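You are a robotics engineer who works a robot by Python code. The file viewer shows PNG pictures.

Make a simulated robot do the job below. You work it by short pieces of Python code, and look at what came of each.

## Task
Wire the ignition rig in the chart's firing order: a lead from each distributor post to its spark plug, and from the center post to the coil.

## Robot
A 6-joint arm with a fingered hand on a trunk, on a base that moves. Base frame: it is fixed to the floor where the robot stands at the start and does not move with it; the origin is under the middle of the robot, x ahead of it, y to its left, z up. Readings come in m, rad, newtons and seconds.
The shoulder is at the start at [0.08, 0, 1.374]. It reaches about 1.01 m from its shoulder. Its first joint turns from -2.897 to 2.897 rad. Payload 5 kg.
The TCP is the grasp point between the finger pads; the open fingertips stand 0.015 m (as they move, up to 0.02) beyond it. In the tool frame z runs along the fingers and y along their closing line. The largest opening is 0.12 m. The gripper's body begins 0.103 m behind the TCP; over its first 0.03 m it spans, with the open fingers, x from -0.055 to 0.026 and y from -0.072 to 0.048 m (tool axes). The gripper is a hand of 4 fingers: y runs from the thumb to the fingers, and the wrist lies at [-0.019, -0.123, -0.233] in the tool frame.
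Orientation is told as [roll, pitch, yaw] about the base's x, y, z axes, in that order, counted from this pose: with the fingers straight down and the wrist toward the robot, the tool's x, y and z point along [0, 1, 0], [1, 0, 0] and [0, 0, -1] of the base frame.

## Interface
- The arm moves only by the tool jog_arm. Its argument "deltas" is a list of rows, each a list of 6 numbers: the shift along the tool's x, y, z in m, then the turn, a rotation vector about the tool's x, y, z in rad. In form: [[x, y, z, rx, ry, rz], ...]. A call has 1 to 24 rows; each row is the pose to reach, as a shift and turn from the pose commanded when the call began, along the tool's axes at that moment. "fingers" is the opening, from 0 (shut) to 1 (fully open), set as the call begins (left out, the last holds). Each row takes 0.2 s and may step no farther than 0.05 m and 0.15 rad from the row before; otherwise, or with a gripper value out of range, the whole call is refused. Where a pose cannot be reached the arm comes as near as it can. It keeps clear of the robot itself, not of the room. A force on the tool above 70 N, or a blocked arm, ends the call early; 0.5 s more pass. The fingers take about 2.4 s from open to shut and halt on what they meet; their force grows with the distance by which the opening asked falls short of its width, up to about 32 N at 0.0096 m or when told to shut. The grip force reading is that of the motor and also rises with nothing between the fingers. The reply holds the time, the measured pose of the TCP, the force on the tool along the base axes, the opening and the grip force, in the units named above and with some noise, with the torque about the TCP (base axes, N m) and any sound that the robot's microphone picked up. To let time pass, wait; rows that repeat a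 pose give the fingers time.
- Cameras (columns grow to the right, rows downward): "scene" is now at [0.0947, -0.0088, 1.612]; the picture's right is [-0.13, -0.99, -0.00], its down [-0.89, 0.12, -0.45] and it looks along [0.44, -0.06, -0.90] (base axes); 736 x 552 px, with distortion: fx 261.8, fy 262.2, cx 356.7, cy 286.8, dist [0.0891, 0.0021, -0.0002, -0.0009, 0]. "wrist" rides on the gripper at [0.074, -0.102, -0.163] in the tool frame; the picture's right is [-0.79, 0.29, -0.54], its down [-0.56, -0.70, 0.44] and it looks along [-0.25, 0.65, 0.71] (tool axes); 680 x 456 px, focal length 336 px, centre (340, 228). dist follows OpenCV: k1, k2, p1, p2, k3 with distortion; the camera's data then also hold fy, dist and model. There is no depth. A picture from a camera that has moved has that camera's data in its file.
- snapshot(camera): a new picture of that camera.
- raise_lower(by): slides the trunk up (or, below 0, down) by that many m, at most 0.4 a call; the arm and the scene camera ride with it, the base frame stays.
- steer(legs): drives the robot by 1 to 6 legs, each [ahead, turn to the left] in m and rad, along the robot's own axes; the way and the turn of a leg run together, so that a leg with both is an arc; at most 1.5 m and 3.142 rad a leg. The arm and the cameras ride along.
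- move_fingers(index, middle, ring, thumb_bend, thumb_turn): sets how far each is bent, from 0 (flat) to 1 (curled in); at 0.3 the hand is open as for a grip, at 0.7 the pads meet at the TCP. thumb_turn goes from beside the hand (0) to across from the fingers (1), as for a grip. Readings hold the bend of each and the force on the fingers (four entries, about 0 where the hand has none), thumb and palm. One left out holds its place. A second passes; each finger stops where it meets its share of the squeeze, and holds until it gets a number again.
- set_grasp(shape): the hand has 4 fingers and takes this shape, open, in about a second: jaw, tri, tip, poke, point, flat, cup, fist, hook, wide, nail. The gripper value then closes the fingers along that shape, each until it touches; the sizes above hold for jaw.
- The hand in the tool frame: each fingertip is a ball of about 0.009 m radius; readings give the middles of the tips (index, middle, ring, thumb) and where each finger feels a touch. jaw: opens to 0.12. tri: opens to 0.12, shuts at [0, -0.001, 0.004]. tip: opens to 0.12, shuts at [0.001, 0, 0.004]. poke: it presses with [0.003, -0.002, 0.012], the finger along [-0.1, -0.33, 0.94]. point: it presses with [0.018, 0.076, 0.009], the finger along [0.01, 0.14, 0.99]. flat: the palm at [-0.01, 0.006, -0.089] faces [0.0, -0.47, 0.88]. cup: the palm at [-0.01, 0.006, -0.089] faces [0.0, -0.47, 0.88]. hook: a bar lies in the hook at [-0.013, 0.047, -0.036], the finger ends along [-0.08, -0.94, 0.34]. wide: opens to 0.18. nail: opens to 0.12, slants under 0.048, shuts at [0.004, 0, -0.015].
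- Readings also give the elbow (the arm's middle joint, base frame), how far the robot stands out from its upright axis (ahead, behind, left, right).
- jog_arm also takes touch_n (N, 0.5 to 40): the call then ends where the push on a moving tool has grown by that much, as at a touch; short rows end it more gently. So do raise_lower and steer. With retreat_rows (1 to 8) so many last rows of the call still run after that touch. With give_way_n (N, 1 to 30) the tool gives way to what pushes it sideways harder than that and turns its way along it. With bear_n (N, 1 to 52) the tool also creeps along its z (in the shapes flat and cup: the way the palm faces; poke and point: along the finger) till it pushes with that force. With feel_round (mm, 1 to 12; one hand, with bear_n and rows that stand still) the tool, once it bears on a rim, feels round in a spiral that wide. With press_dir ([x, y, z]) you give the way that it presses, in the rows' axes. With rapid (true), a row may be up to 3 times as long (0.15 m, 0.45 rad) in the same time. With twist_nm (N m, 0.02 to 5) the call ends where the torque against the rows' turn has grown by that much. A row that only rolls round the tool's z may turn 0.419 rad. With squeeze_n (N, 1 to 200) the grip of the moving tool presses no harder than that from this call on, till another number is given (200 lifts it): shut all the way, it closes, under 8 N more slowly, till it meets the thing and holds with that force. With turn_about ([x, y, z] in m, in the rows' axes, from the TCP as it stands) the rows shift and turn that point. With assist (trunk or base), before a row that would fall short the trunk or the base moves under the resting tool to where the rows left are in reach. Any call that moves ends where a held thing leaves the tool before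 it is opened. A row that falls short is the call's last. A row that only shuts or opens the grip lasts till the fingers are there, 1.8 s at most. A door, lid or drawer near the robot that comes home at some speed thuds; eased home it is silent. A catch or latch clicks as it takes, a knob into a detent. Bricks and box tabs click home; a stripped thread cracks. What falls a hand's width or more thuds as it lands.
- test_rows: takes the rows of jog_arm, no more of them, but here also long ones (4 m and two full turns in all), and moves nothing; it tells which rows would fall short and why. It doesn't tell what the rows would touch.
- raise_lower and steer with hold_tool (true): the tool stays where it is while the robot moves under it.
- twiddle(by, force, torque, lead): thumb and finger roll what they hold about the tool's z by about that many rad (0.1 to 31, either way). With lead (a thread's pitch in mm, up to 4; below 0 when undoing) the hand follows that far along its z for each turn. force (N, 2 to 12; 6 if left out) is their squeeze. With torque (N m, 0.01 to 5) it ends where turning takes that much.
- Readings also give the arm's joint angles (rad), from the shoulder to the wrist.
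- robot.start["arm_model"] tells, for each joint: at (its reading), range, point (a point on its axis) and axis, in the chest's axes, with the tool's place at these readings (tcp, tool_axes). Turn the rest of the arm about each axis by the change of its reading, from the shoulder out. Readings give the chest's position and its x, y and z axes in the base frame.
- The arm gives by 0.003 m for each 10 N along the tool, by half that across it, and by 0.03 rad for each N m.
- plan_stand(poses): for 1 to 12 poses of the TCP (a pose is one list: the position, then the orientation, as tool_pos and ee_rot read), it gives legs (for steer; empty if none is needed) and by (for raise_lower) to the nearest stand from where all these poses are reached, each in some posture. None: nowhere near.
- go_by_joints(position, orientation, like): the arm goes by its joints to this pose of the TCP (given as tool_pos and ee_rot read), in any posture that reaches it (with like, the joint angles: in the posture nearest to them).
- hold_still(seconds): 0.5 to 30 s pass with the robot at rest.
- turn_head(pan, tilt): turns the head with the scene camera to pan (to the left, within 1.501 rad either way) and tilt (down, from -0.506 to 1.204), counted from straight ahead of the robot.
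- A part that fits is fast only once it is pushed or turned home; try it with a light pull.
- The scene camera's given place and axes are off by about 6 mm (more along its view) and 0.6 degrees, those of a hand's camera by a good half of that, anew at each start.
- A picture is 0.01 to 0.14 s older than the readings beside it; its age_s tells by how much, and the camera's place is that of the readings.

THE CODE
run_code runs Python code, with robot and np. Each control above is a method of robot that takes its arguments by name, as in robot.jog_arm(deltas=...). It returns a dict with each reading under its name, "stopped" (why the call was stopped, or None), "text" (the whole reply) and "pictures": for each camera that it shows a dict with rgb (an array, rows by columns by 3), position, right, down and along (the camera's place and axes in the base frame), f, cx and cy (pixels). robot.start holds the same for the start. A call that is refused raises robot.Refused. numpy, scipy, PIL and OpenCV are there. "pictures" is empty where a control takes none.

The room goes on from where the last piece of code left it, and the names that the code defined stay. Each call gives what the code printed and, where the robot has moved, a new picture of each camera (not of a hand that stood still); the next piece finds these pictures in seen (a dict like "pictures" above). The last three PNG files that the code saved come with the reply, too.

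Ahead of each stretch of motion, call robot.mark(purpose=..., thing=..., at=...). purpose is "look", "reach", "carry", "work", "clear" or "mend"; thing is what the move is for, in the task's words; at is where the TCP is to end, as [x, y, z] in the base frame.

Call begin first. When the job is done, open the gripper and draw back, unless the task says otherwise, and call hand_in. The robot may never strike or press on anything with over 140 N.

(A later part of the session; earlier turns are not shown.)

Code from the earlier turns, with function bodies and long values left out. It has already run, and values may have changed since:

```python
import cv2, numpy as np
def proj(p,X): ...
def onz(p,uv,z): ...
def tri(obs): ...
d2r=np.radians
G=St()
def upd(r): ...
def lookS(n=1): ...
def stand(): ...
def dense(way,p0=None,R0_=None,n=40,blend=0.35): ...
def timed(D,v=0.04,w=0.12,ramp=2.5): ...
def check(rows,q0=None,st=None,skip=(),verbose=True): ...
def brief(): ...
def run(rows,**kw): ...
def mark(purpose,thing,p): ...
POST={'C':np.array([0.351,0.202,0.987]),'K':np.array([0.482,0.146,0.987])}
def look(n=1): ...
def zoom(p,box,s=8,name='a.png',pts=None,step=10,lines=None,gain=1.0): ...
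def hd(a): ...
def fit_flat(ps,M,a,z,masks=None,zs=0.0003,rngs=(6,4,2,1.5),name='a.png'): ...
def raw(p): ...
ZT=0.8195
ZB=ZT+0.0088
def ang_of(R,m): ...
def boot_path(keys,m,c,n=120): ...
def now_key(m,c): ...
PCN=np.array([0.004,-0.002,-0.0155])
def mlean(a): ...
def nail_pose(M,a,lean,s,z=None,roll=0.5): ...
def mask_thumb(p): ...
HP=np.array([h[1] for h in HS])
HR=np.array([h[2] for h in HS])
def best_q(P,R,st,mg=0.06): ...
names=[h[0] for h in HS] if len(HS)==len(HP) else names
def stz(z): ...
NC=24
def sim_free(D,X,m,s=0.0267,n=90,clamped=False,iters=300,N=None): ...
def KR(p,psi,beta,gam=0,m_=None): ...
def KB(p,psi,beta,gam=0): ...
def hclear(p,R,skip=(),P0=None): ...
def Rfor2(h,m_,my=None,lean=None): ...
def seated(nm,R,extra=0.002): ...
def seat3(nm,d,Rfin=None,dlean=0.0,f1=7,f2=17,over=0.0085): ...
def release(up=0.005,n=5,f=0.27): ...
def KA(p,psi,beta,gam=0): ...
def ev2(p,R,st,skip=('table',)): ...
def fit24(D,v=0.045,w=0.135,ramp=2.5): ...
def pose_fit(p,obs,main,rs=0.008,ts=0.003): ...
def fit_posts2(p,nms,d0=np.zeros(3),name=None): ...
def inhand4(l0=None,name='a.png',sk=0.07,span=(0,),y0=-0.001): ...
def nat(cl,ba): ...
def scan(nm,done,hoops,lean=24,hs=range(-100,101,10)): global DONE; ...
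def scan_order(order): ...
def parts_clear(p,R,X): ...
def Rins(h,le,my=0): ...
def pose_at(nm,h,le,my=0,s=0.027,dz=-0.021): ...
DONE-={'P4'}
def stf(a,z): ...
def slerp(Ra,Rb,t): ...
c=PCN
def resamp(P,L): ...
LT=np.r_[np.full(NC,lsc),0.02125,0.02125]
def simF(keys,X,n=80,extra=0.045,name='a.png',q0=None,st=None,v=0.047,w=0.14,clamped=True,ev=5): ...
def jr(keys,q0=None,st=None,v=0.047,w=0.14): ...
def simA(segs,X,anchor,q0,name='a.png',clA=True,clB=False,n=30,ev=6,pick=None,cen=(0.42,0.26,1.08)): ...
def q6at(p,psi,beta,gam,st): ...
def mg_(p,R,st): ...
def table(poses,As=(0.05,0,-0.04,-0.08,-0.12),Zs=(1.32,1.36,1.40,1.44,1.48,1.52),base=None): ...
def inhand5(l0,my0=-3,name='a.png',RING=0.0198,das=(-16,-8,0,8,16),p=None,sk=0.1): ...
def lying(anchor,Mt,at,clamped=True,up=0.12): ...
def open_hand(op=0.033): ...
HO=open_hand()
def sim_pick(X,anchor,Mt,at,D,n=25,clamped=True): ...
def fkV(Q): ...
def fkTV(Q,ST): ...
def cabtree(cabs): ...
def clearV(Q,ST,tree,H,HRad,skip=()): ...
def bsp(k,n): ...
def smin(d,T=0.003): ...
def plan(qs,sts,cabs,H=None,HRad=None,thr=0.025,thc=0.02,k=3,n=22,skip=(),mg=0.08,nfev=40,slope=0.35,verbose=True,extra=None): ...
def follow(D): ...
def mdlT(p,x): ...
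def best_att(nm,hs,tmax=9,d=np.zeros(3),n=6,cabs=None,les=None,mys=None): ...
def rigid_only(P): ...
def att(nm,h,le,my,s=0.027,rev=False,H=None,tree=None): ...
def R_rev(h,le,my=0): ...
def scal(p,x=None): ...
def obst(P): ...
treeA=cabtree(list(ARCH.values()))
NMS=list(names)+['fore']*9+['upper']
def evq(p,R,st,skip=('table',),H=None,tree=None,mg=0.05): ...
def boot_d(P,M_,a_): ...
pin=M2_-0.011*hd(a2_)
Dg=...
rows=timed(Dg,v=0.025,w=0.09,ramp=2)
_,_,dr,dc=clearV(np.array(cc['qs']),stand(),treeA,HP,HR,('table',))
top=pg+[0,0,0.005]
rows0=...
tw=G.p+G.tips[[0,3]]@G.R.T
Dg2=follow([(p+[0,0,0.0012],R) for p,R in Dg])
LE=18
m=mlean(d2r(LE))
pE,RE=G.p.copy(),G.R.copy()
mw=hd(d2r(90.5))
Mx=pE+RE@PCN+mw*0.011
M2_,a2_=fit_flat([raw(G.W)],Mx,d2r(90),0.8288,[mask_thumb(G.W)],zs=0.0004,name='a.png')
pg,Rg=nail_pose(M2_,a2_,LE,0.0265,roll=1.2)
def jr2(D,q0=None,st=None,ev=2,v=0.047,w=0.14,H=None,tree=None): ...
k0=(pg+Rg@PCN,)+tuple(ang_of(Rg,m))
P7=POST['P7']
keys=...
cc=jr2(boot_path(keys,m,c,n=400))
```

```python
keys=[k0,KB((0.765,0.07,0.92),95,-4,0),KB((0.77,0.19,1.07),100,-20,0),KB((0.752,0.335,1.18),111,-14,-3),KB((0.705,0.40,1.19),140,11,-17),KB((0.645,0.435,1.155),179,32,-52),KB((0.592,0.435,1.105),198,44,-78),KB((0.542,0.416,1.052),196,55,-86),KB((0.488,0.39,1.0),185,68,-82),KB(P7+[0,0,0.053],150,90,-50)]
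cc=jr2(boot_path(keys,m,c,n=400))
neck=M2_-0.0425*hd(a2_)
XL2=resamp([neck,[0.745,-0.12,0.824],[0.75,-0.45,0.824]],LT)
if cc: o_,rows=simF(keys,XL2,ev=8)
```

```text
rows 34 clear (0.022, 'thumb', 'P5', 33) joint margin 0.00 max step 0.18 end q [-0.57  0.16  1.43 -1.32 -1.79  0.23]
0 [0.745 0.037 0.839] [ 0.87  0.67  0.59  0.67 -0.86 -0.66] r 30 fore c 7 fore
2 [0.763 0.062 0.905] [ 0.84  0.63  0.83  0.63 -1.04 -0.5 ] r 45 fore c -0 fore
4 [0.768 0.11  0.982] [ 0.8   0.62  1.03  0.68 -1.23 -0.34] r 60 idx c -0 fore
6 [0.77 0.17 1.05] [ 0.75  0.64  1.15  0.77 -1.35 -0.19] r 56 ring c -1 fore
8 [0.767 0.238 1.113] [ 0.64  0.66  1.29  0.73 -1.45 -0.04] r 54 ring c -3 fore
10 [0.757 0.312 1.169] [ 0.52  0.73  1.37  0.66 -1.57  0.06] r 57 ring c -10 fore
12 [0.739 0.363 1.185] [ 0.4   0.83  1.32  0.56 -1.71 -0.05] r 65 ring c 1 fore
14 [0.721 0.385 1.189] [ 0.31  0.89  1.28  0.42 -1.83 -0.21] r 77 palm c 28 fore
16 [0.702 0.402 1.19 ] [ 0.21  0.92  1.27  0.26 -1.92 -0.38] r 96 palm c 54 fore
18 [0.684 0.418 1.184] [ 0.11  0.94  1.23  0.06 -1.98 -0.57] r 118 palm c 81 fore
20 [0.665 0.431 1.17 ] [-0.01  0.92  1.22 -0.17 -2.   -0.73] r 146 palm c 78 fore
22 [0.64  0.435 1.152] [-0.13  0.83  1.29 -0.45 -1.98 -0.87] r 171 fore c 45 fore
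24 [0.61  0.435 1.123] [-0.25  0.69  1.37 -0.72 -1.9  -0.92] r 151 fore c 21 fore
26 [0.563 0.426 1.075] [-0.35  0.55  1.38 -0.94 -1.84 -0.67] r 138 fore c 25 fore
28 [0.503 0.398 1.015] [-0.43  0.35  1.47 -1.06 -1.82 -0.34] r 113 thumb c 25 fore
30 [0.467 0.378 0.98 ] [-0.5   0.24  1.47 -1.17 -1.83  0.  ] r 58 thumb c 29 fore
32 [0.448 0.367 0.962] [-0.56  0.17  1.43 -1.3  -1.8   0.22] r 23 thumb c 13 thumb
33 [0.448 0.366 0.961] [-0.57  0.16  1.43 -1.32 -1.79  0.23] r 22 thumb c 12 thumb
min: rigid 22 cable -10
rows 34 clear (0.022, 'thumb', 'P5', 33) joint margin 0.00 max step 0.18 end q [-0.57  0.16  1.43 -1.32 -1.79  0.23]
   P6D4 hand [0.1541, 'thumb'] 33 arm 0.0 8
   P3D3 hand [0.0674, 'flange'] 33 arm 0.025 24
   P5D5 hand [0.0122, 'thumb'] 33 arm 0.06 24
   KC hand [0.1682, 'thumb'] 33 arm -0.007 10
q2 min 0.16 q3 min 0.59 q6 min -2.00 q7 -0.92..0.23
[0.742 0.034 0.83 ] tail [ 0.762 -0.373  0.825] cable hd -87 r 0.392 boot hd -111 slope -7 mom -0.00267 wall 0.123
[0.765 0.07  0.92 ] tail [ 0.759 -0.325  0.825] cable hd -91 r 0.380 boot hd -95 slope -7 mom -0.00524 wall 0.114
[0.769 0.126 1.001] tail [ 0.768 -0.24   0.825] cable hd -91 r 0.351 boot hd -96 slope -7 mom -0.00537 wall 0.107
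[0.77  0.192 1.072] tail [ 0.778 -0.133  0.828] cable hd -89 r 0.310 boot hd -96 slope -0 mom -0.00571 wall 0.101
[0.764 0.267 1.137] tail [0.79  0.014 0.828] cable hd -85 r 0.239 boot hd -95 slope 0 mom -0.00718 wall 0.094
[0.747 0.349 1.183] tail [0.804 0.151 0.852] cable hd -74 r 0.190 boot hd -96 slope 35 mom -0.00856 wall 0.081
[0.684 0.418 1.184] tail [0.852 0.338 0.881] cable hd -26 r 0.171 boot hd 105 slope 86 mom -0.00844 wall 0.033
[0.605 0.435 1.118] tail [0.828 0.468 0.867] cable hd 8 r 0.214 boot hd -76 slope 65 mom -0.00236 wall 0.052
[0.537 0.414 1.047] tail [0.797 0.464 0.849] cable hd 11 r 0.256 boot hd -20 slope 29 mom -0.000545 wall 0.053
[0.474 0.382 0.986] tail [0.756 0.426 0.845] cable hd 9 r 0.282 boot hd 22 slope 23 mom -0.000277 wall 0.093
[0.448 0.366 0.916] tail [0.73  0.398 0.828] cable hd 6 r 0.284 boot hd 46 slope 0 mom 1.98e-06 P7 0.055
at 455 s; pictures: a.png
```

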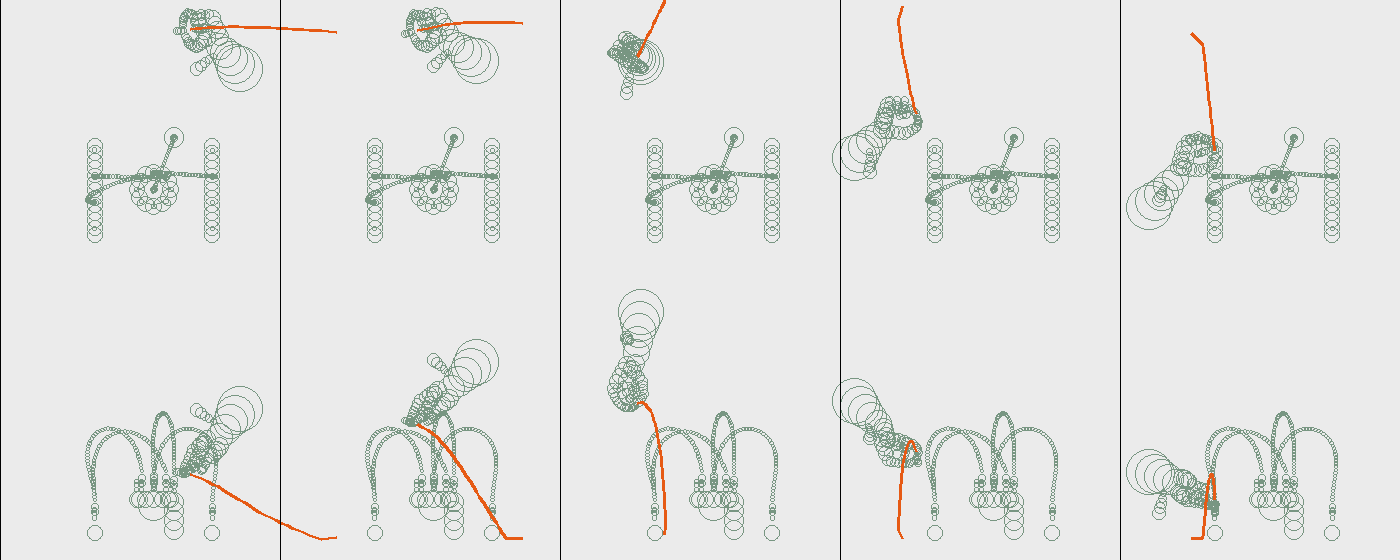

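```python
keys=[k0,KB((0.765,0.07,0.92),95,-4,0),KB((0.77,0.19,1.075),100,-22,0),KB((0.748,0.33,1.185),111,-20,-3),KB((0.692,0.40,1.187),140,0,-14),KB((0.632,0.437,1.147),180,24,-50),KB((0.585,0.437,1.10),199,41,-77),KB((0.54,0.417,1.05),196,55,-86),KB((0.488,0.39,1.0),185,68,-82),KB(P7+[0,0,0.053],150,90,-50)]
o_,rows=simF(keys,XL2,ev=8,name='c.png')
D=boot_path(keys,m,c,n=400)
for i in (255,265,275,285): print(i,(D[i][0]+D[i][1]@PCN).round(3),len(fit24(D[:i+1])),len(timed(D[i:],v=0.035,w=0.12)))
```

```text
row 18 of 36 unreachable [0.6701 0.4132 1.1654] last q [ 0.223   0.936   1.2045  0.3799 -1.9802 -0.4219]
[0.742 0.034 0.83 ] tail [ 0.762 -0.373  0.825] cable hd -87 r 0.392 boot hd -111 slope -7 mom -0.00267 wall 0.123
[0.765 0.071 0.921] tail [ 0.759 -0.324  0.825] cable hd -91 r 0.379 boot hd -95 slope -7 mom -0.00525 wall 0.114
[0.769 0.124 1.001] tail [ 0.767 -0.242  0.825] cable hd -91 r 0.351 boot hd -96 slope -7 mom -0.00529 wall 0.107
[0.77  0.189 1.074] tail [ 0.778 -0.134  0.828] cable hd -89 r 0.309 boot hd -96 slope -0 mom -0.00551 wall 0.101
[0.763 0.262 1.143] tail [0.789 0.015 0.828] cable hd -85 r 0.234 boot hd -94 slope 0 mom -0.00696 wall 0.096
[0.741 0.345 1.186] tail [0.798 0.152 0.847] cable hd -74 r 0.187 boot hd -94 slope 26 mom -0.00819 wall 0.087
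[0.674 0.416 1.182] tail [0.82  0.292 0.866] cable hd -41 r 0.176 boot hd -99 slope 63 mom -0.00928 wall 0.065
[0.607 0.437 1.123] tail [0.827 0.436 0.858] cable hd -1 r 0.208 boot hd -82 slope 44 mom -0.00364 wall 0.054
[0.539 0.417 1.049] tail [0.801 0.443 0.848] cable hd 5 r 0.254 boot hd -44 slope 28 mom -0.000812 wall 0.057
[0.474 0.382 0.986] tail [0.76  0.405 0.845] cable hd 5 r 0.283 boot hd 13 slope 23 mom -0.000482 wall 0.087
[0.448 0.366 0.916] tail [0.724 0.391 0.828] cable hd 5 r 0.277 boot hd 19 slope -0 mom 7.82e-05 P7 0.055
255 [0.616 0.437 1.132] 24 14
265 [0.607 0.437 1.123] 25 13
275 [0.596 0.437 1.112] 26 12
285 [0.584 0.437 1.099] 26 11
at 455 s; pictures: c.png
```

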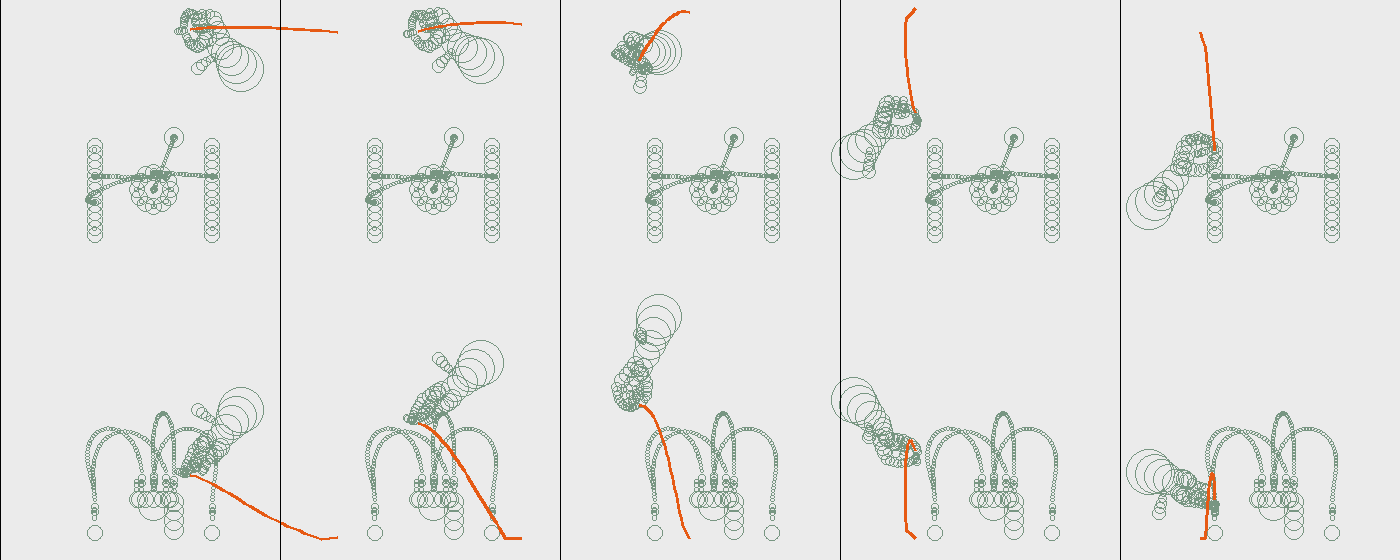

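```python
st=stz(1.54); dzt=1.54-stand()[3]
k0u=(k0[0]+[0,0,dzt],)+k0[1:]
KEY2=[k0u,KB((0.755,0.085,0.97),95,-8,0),KB((0.75,0.20,1.09),100,-22,0),KB((0.72,0.33,1.205),111,-13,-4),KB((0.675,0.392,1.218),140,16,-20),KB((0.622,0.428,1.18),181,36,-55),KB((0.578,0.432,1.122),199,47,-79),KB((0.535,0.415,1.06),197,56,-86),KB((0.487,0.39,1.001),185,68,-82),KB(P7+[0,0,0.053],150,90,-50)]
D=boot_path(KEY2,m,c,n=400)
cc=jr2(D,st=st,ev=3)
o_,rows=simF([k0]+KEY2,XL2,ev=8,name='c.png',st=st,q0=G.q) if False else (None,None)
DD=[(pg+[0,0,z],Rg) for z in np.linspace(0,dzt,10)]+D+[(D[-1][0]-[0,0,z],D[-1][1]) for z in np.linspace(0,0.045,20)]
for o in sim_free(DD,XL2,m,n=80,iters=600,clamped=True)[39::5]:
    Xc=o[0]; d=Xc[-1]-Xc[NC]; print((o[2]+o[3]@PCN).round(3),Xc[NC].round(3),'boot hd %.0f slope %.0f mom %.4f'%(np.degrees(np.arctan2(d[1],d[0])),np.degrees(np.arcsin(-d[2]/0.0426)),o[4]))
for i in (255,265,275,285): print(i,(D[i][0]+D[i][1]@PCN).round(3),len(fit24(D[:i+1])),len(timed(D[i:],v=0.035,w=0.12)))
```

```text
rows 33 clear (0.022, 'thumb', 'P5', 32) joint margin 0.01 max step 0.20 end q [-0.57  0.19  1.21 -1.28 -1.74  0.42]
0 [0.744 0.039 0.899] [ 0.87  0.67  0.58  0.68 -0.86 -0.66] r 29 flange c 60 fore
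3 [0.755 0.105 0.994] [ 0.81  0.59  0.94  0.72 -1.14 -0.42] r 73 idx c 45 fore
6 [0.75  0.201 1.091] [ 0.72  0.57  1.18  0.81 -1.33 -0.18] r 74 ring c 41 fore
9 [0.73  0.301 1.186] [ 0.54  0.62  1.44  0.68 -1.55  0.03] r 85 ring c 27 fore
12 [0.701 0.363 1.214] [ 0.36  0.74  1.44  0.47 -1.79 -0.09] r 101 palm c 36 fore
15 [0.678 0.389 1.218] [ 0.2   0.8   1.42  0.19 -1.93 -0.34] r 122 palm c 68 fore
18 [0.653 0.413 1.209] [ 0.04  0.82  1.37 -0.1  -2.   -0.62] r 155 palm c 101 fore
21 [0.623 0.428 1.181] [-0.14  0.73  1.38 -0.47 -1.95 -0.84] r 197 fore c 76 fore
24 [0.576 0.432 1.119] [-0.33  0.54  1.37 -0.85 -1.78 -0.73] r 175 fore c 65 fore
27 [0.499 0.397 1.015] [-0.44  0.33  1.33 -1.03 -1.73 -0.18] r 112 idx c 44 fore
30 [0.453 0.37  0.966] [-0.53  0.22  1.23 -1.21 -1.76  0.34] r 33 thumb c 20 thumb
32 [0.448 0.366 0.961] [-0.57  0.19  1.21 -1.28 -1.74  0.42] r 22 thumb c 12 thumb
min: rigid 22 cable 12
[0.723 0.323 1.202] [0.772 0.14  0.861] boot hd -90 slope 51 mom -0.0090
[0.691 0.376 1.216] [0.798 0.242 0.891] boot hd 136 slope 86 mom -0.0098
[0.654 0.412 1.21 ] [0.83  0.338 0.917] boot hd 132 slope 86 mom -0.0075
[0.608 0.43  1.164] [0.808 0.464 0.896] boot hd -6 slope 86 mom -0.0035
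[0.569 0.43  1.11 ] [0.783 0.503 0.871] boot hd -156 slope 85 mom -0.0009
[0.534 0.415 1.059] [0.79  0.477 0.862] boot hd 110 slope 52 mom -0.0004
[0.496 0.395 1.012] [0.757 0.468 0.838] boot hd 54 slope 13 mom -0.0002
[0.458 0.373 0.971] [0.727 0.456 0.847] boot hd 40 slope 25 mom 0.0000
[0.448 0.366 0.916] [0.717 0.445 0.828] boot hd 46 slope 0 mom 0.0002
255 [0.611 0.43  1.168] 24 13
265 [0.602 0.431 1.156] 24 13
275 [0.592 0.432 1.141] 24 12
285 [0.579 0.432 1.123] 24 11
at 455 s; pictures: none, as the robot has not moved
```

```python
KEY2=[k0u,KB((0.755,0.085,0.97),95,-8,0),KB((0.75,0.20,1.09),100,-22,0),KB((0.722,0.33,1.195),111,-13,-3),KB((0.68,0.39,1.20),140,15,-16),KB((0.626,0.425,1.162),181,36,-52),KB((0.58,0.43,1.112),199,47,-78),KB((0.535,0.415,1.057),197,56,-86),KB((0.487,0.39,1.001),185,68,-82),KB(P7+[0,0,0.053],150,90,-50)]
cc=check(timed(boot_path(KEY2,m,c,n=400),v=0.047,w=0.14),st=st,skip=('table',))
assert cc and cc['mj']>0.035
r=run([(pg+[0,0,0.0006],Rg)]*4,fingers=0.0,squeeze_n=8); print(r['finger forces'])
look(1); G.ih=np.array([d2r(LE),0,0.027,0,0,0.0088]); inhand5(LE,my0=-2)
```

```text
rows 33 clear (0.022, 'thumb', 'P5', 32) joint margin 0.06 max step 0.20 end q [-0.57  0.19  1.21 -1.28 -1.74  0.42]
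t 456.7 p [0.7441 0.0354 0.8151] F [-0.  -0.2  0.9] w 0.012 grip 8.0 stop None {'touch': [[0.004, 0.0065, -0.0139], None, None, [0.0025, -0.0113, -0.0156]]}
[1.5, 0.0, 0.1, 0.1, 1.5, 0.0]
in hand: lean 17.5 m_y -1.7 s 0.0267 off 0.0010 y -0.0000 r 0.0089 ring 0.0196 n 30 10 M [ 0.0289 -0.0043 -0.0061] [(-27.3, [18.0, -2.0]), (-27.3, [18.0, -2.0]), (-27.3, [18.0, -2.0]), (-27.3, [18.0, -2.0]), (-27.3, [18.0, -2.0]), (-27.3, [18.0, -2.0])]
at 457 s; pictures: scene, wrist, a.png
```

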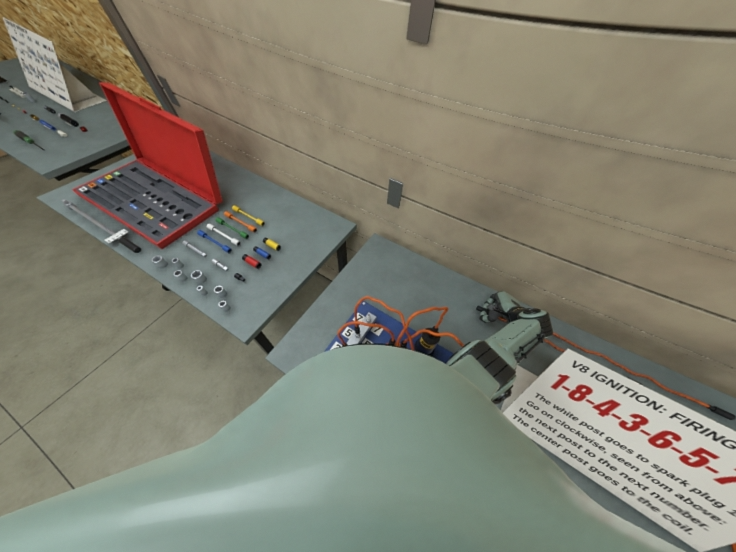

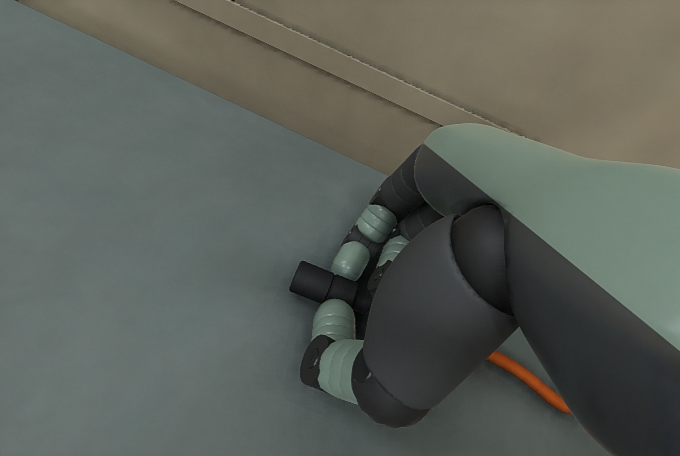

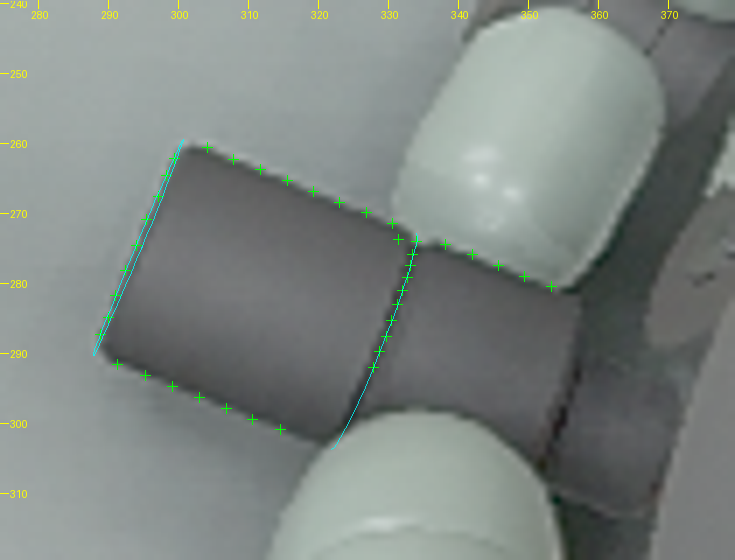

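```python
r=run([(G.p-[0,0,0.0016],G.R)]*3,fingers=0.0,squeeze_n=30); print(r['finger forces'])
look(1); inhand5(LE,my0=-2)
```

```text
t 457.6 p [0.744  0.0356 0.8133] F [-1.1  0.5  0. ] w 0.0101 grip 29.6 stop None {'touch': [[0.0046, 0.0059, -0.0151], None, None, [0.0035, -0.0108, -0.0167]]}
[25.4, 0.0, 0.0, 0.0, 25.3, 0.0]
in hand: lean 18.3 m_y -2.9 s 0.0265 off -0.0004 y -0.0000 r 0.0089 ring 0.0197 n 29 9 M [ 0.029  -0.0048 -0.0077] [(-24.9, [18.0, -3.0]), (-24.9, [18.0, -3.0]), (-24.8, [18.0, -3.0]), (-24.8, [18.0, -3.0]), (-24.8, [18.0, -3.0]), (-24.8, [18.0, -3.0])]
at 458 s; pictures: scene, wrist, a.png
```

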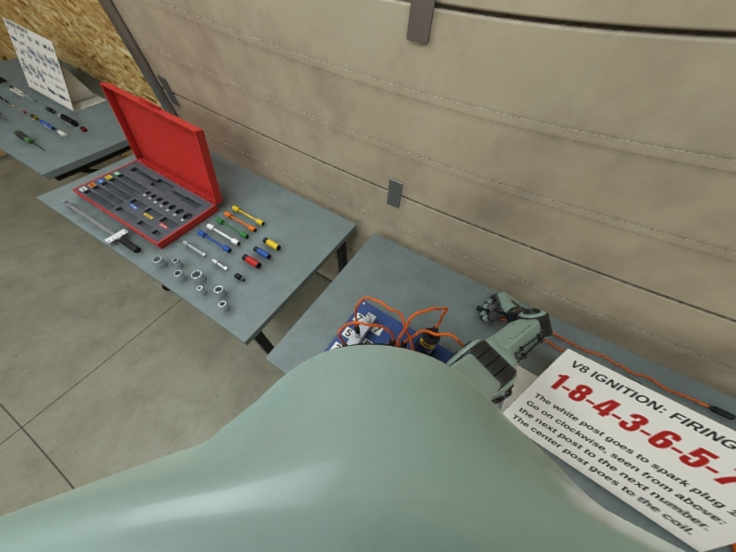

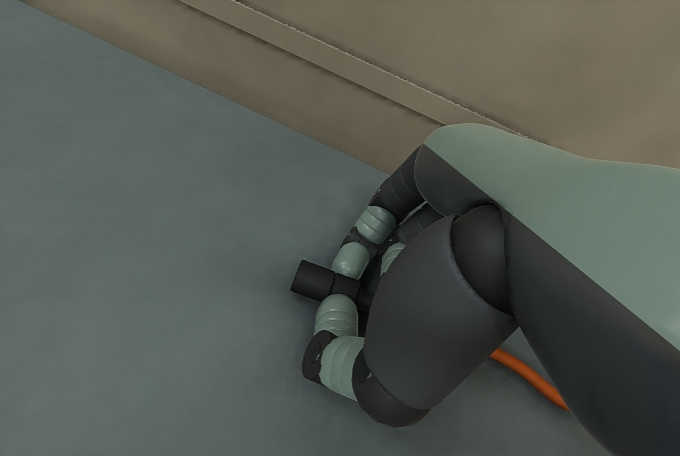

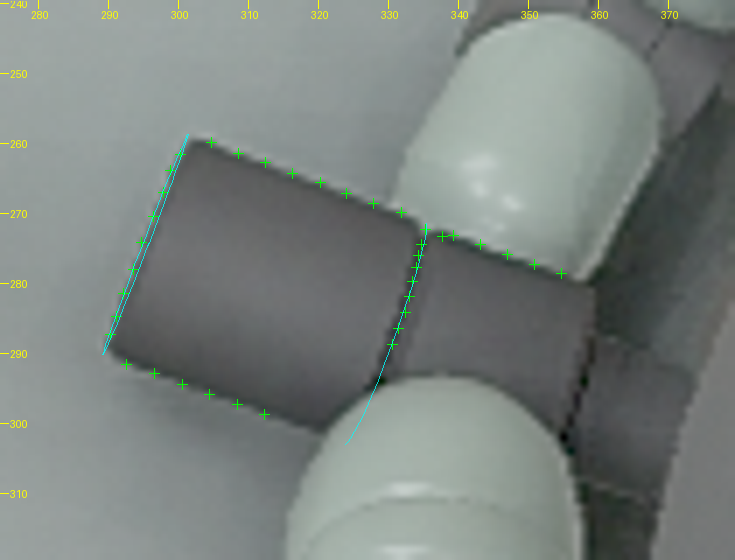

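```python
mark('carry','fifth lead to spark plug 7',P7+[0,0,0.05])
upd(robot.raise_lower(by=round(float(1.54-stand()[3]),3))); brief()
D=boot_path([now_key(m,c)]+KEY2[1:],m,c,n=400)
i=max(i for i in range(250,290,4) if len(fit24(D[:i+1]))<=24)
r=run(fit24(D[:i+1]),fingers=0.0,squeeze_n=30)
if not r['stopped'] and r['gripper_width']>0.005:
    r=run(timed(D[i:],v=0.035,w=0.12))
look(1)
try: inhand5(6,my0=-5)
except Exception as e: print('fit',e)
d7=fit_posts2(raw(G.W),['P7'],np.array([0.0004,0.002,-0.001]),name='b.png')
```

```text
t 458.9 p [0.7437 0.0357 0.8749] F [-0.5  0.2  0.1] w 0.0101 grip 29.6 stop None {'touch': [[0.0054, 0.0063, -0.0152], None, None, [0.0043, -0.0101, -0.0165]]}
t 464.1 p [0.5887 0.4168 1.1074] F [ 0.4 -0.6 -0.8] w 0.0091 grip 29.8 stop None {'touch': [[0.0051, 0.0073, -0.0144], None, None, [0.0032, -0.0095, -0.0173]]}
t 466.9 p [0.4512 0.3509 0.9611] F [-0.4  0.1  0.1] w 0.0091 grip 30.2 stop None {'touch': [[0.0049, 0.0056, -0.0157], None, None, [0.0043, -0.01, -0.0167]]}
in hand: lean 11.4 m_y -6.5 s 0.0274 off -0.0009 y 0.0000 r 0.0088 ring 0.0198 n 32 8 M [ 0.0306 -0.0068 -0.0112] [(-28.0, [11.0, -7.0]), (-28.0, [11.0, -7.0]), (-28.0, [11.0, -7.0]), (-28.0, [11.0, -7.0]), (-28.0, [11.0, -7.0]), (-28.0, [11.0, -7.0])]
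posts [ 0.1  1.  -0.8] posts shift [ 0.1 -0.1 -0. ] sd [1.3 1.4 0.6] n 17 med res 0.27
at 468 s; pictures: scene, wrist, a.png, b.png
```

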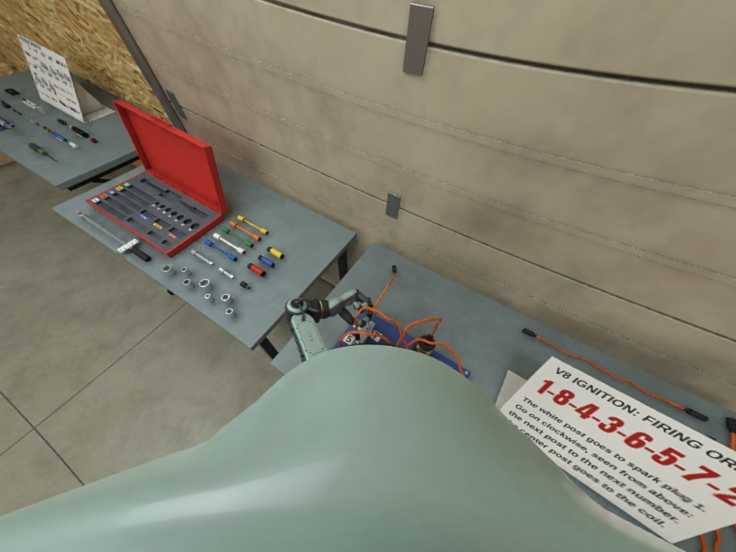

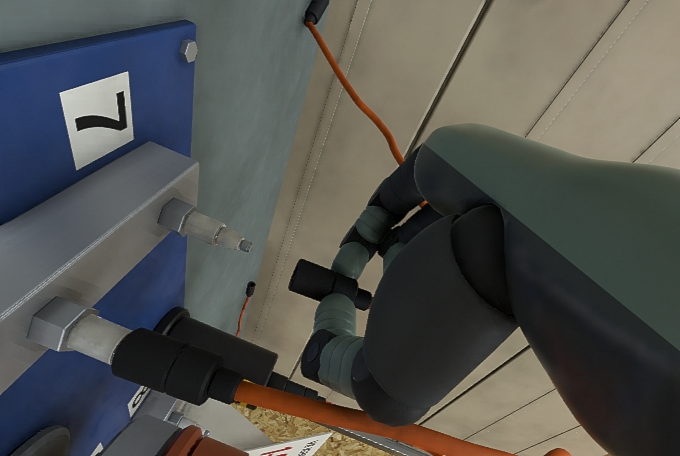

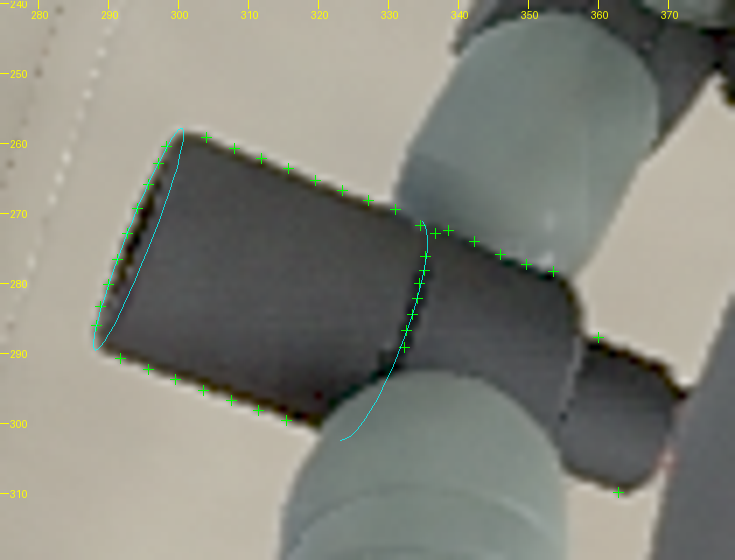

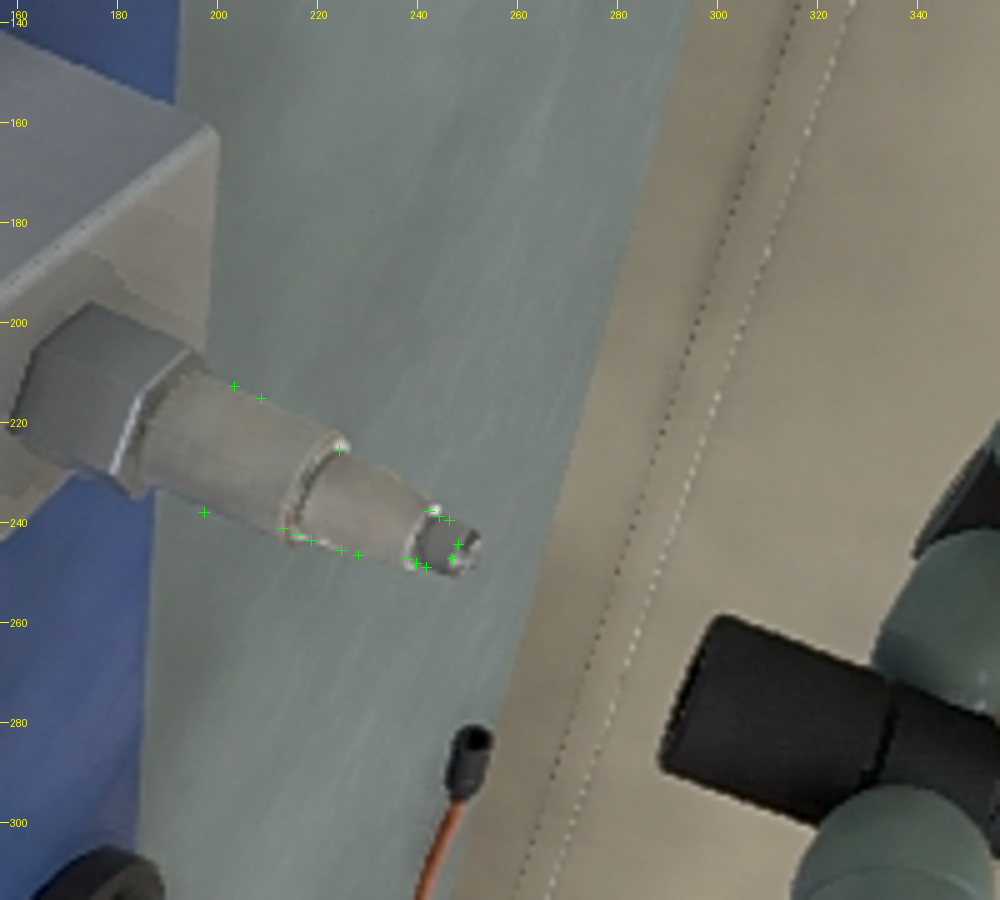

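```python
Rf=Rfor2(-81,G.bm,-5,11.5); p,_=seated('P7',Rf); print(hclear(p,Rf,skip=('P7',)),ev2(p,Rf,stand(),skip=('P7',)))
ok=seat3('P7',np.array([0.0002,0.0013,-0.0008]),Rf)
print(ok)
if ok:
    mark('clear','fifth lead on spark plug 7',G.p+[0,0.05,0.005])
    r=release(up=0.006,n=4,f=0.24); DONE.add('P7'); print(r['finger forces'])
look(1); lookS(3); zoom(G.W,(220,190,420,340),4,'a.png',gain=1.5); zoom(G.S,(340,235,440,345),8,'b.png',gain=1.2)
```

```text
[(0.0109, 'thumb', 'P5'), (0.0277, 'cam', 'table')] q2 0.36 q3 0.68 q6 -1.75 q7 0.75 c (0.011, 'thumb', 'P5') ar [0.177, 0.05, 0.023, 0.151]
mouth-post [-0.0068  0.0018  0.0298] tilt 1.5 turn 8.3
t 471.1 p [0.454  0.3531 0.9234] F [ 0.7 -0.1  6.3] w 0.0092 grip 29.7 stop None {'touch': [[0.005, 0.0058, -0.0158], None, None, [0.0031, -0.0099, -0.0167]]}
pinch rel [ 0.      0.0019 -0.0121] F [ 0.7 -0.1  6.3]
t 473.1 p [0.4553 0.3553 0.9109] F [-1.6 -0.8 21.1] w 0.0094 grip 29.7 stop None {'touch': [[0.0034, 0.0065, -0.0162], None, None, [-0.0009, -0.0086, -0.0164]], 'heard': 'snap'}
pinch rel [ 0.0014  0.0042 -0.0246] snap [24.8, 0.0, 0.0, 0.0, 28.9, 0.0]
True
t 474.3 p [0.4547 0.3513 0.9123] F [ 0.3 -0.1  0. ] w 0.0334 grip 0.0 stop None {'touch': [None, None, None, [-0.0026, -0.064, -0.033]]}
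[0.0, 0.0, 0.1, 0.0, 0.5, 0.0]
at 474 s; pictures: scene, wrist, a.png, b.png
```

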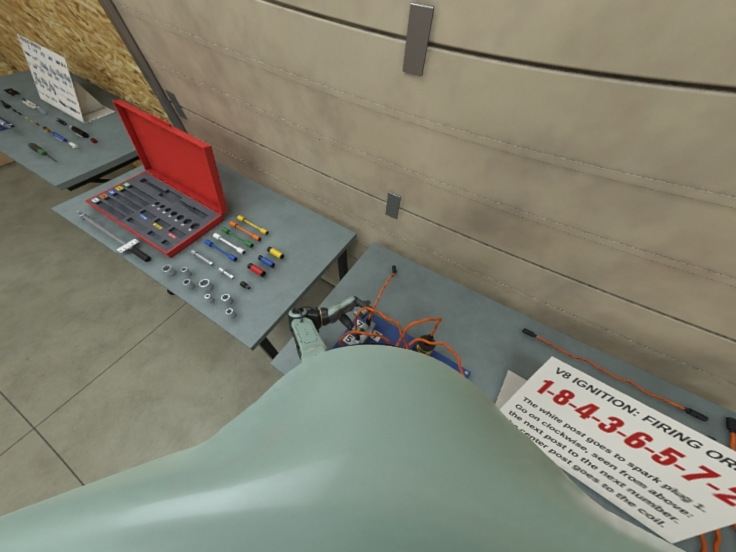

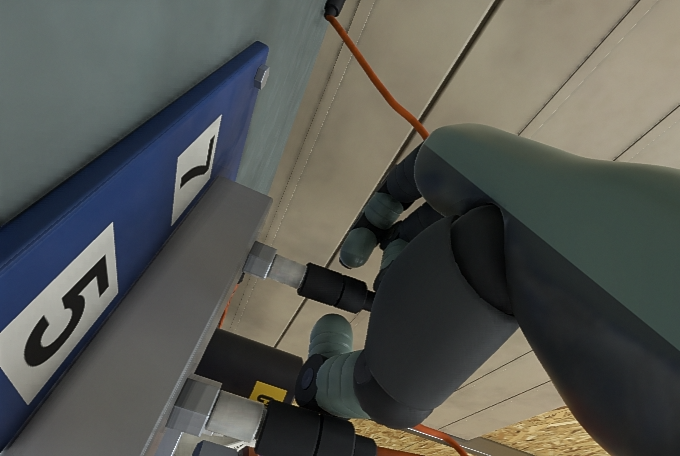

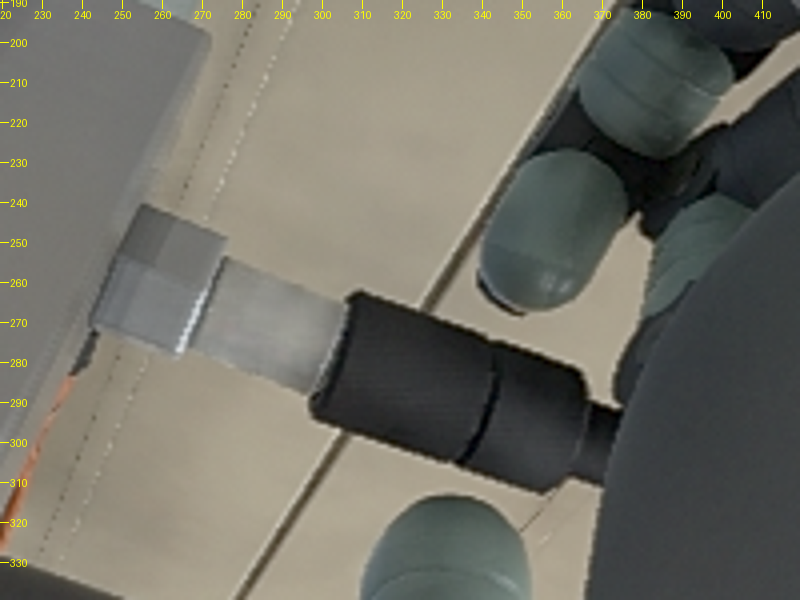

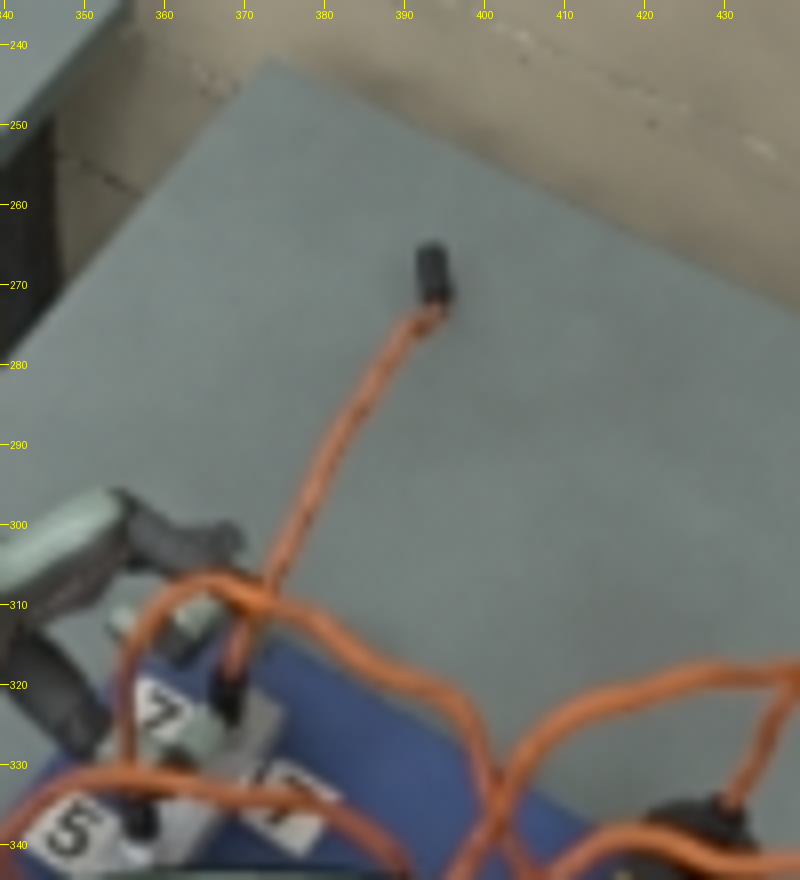

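```python
Sc=scal(G.S); Wr=raw(G.W)
N_=onz(Sc,(394.3,273.2),0.827); M_=onz(Sc,(393.4,265.7),ZB); print(N_,M_,np.degrees(np.arctan2(*(M_-N_)[[1,0]])),np.linalg.norm(M_-N_),tri([(Sc,(394.3,273.2)),(Wr,(329,16))]))
at=np.arctan2(*(M_-N_)[[1,0]]); Mt=(M_+N_)/2+0.02125*hd(at)+[-0.003,0,0]; Mt[2]=ZB
X7=lying('P7',Mt,at)
def slope(X): e=X[-3]-X[-1]; return np.degrees(np.arcsin(e[2]/np.linalg.norm(e))),np.degrees(np.arctan2(-e[1],-e[0]))
print('slope,bearing',slope(X7),np.linalg.norm(X7[0]-X7[-1]))
zoom(Wr,(280,0,480,160),4,'a.png',lines=[proj(Wr,X7)])
def pickscan(Mt,at,X,les=(10,16,22),dys=(0,10,18),As=(0,0.04,0.08),tree=None,s=0.027):
    tr=cabtree([X[:-1]])
    for le in les:
        for dy in dys:
            pin=Mt-s*hd(at); pin[2]=0.83; p,R=KR(pin,np.degrees(at)+dy,0,-1.2,mlean(d2r(le)))
            dd=tr.query(p+HO@R.T)[0]-HR-0.0035; o=[]
            for a_ in As:
                bb=None
                for z in np.arange(1.30,1.561,0.01):
                    e=evq(p,R,stf(a_,z),tree=tree)
                    if e and e[0][2]>0.55 and (bb is None or z>bb[0]): bb=(z,e)
                o.append('-' if bb is None else 'z%.2f q3 %.2f q7 %.1f r%.0f c%.0f'%(bb[0],bb[1][0][2],bb[1][0][5],bb[1][1]*1e3,bb[1][3]*1e3))
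            print(le,dy,'own %.0f %s'%(dd.min()*1e3,names[dd.argmin()]),' | '.join(o))
pickscan(Mt,at,X7)
```

```text
[0.7498 0.4126 0.827 ] [0.7832 0.4368 0.8283] 35.83889489997781 0.04123953074435654 (array([0.7493, 0.4129, 0.8282]), [0.0006, 0.0006])
slope,bearing (np.float64(45.33233231519445), np.float64(8.758065661368445)) 0.3199249968944896
10 0 own 3 ring z1.39 q3 0.59 q7 1.7 r71 c-52 | z1.46 q3 0.56 q7 1.8 r85 c-10 | z1.51 q3 0.59 q7 1.8 r85 c14
10 10 own 9 mid z1.42 q3 0.60 q7 1.6 r78 c-34 | z1.48 q3 0.60 q7 1.6 r79 c-7 | z1.53 q3 0.60 q7 1.7 r79 c21
10 18 own 11 mid z1.44 q3 0.60 q7 1.4 r75 c-26 | z1.50 q3 0.57 q7 1.5 r75 c6 | z1.54 q3 0.63 q7 1.5 r75 c19
16 0 own 1 palm z1.42 q3 0.59 q7 1.8 r79 c-36 | z1.48 q3 0.58 q7 1.9 r88 c-8 | z1.53 q3 0.57 q7 2.0 r88 c22
16 10 own 5 palm z1.45 q3 0.56 q7 1.7 r82 c-25 | z1.50 q3 0.60 q7 1.7 r82 c-5 | z1.54 q3 0.64 q7 1.8 r82 c10
16 18 own 4 flange z1.46 q3 0.61 q7 1.5 r77 c-27 | z1.51 q3 0.62 q7 1.6 r77 c-5 | z1.56 q3 0.56 q7 1.7 r77 c30
22 0 own -10 palm z1.44 q3 0.61 q7 1.9 r77 c-44 | z1.49 q3 0.64 q7 2.0 r92 c-22 | z1.54 q3 0.59 q7 2.1 r92 c11
22 10 own -7 flange z1.46 q3 0.63 q7 1.7 r75 c-36 | z1.51 q3 0.63 q7 1.8 r84 c-13 | z1.55 q3 0.65 q7 1.9 r84 c5
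22 18 own -7 flange z1.48 q3 0.57 q7 1.6 r79 c-20 | z1.52 q3 0.63 q7 1.6 r79 c-9 | z1.56 q3 0.64 q7 1.7 r79 c9
at 474 s; pictures: a.png
```

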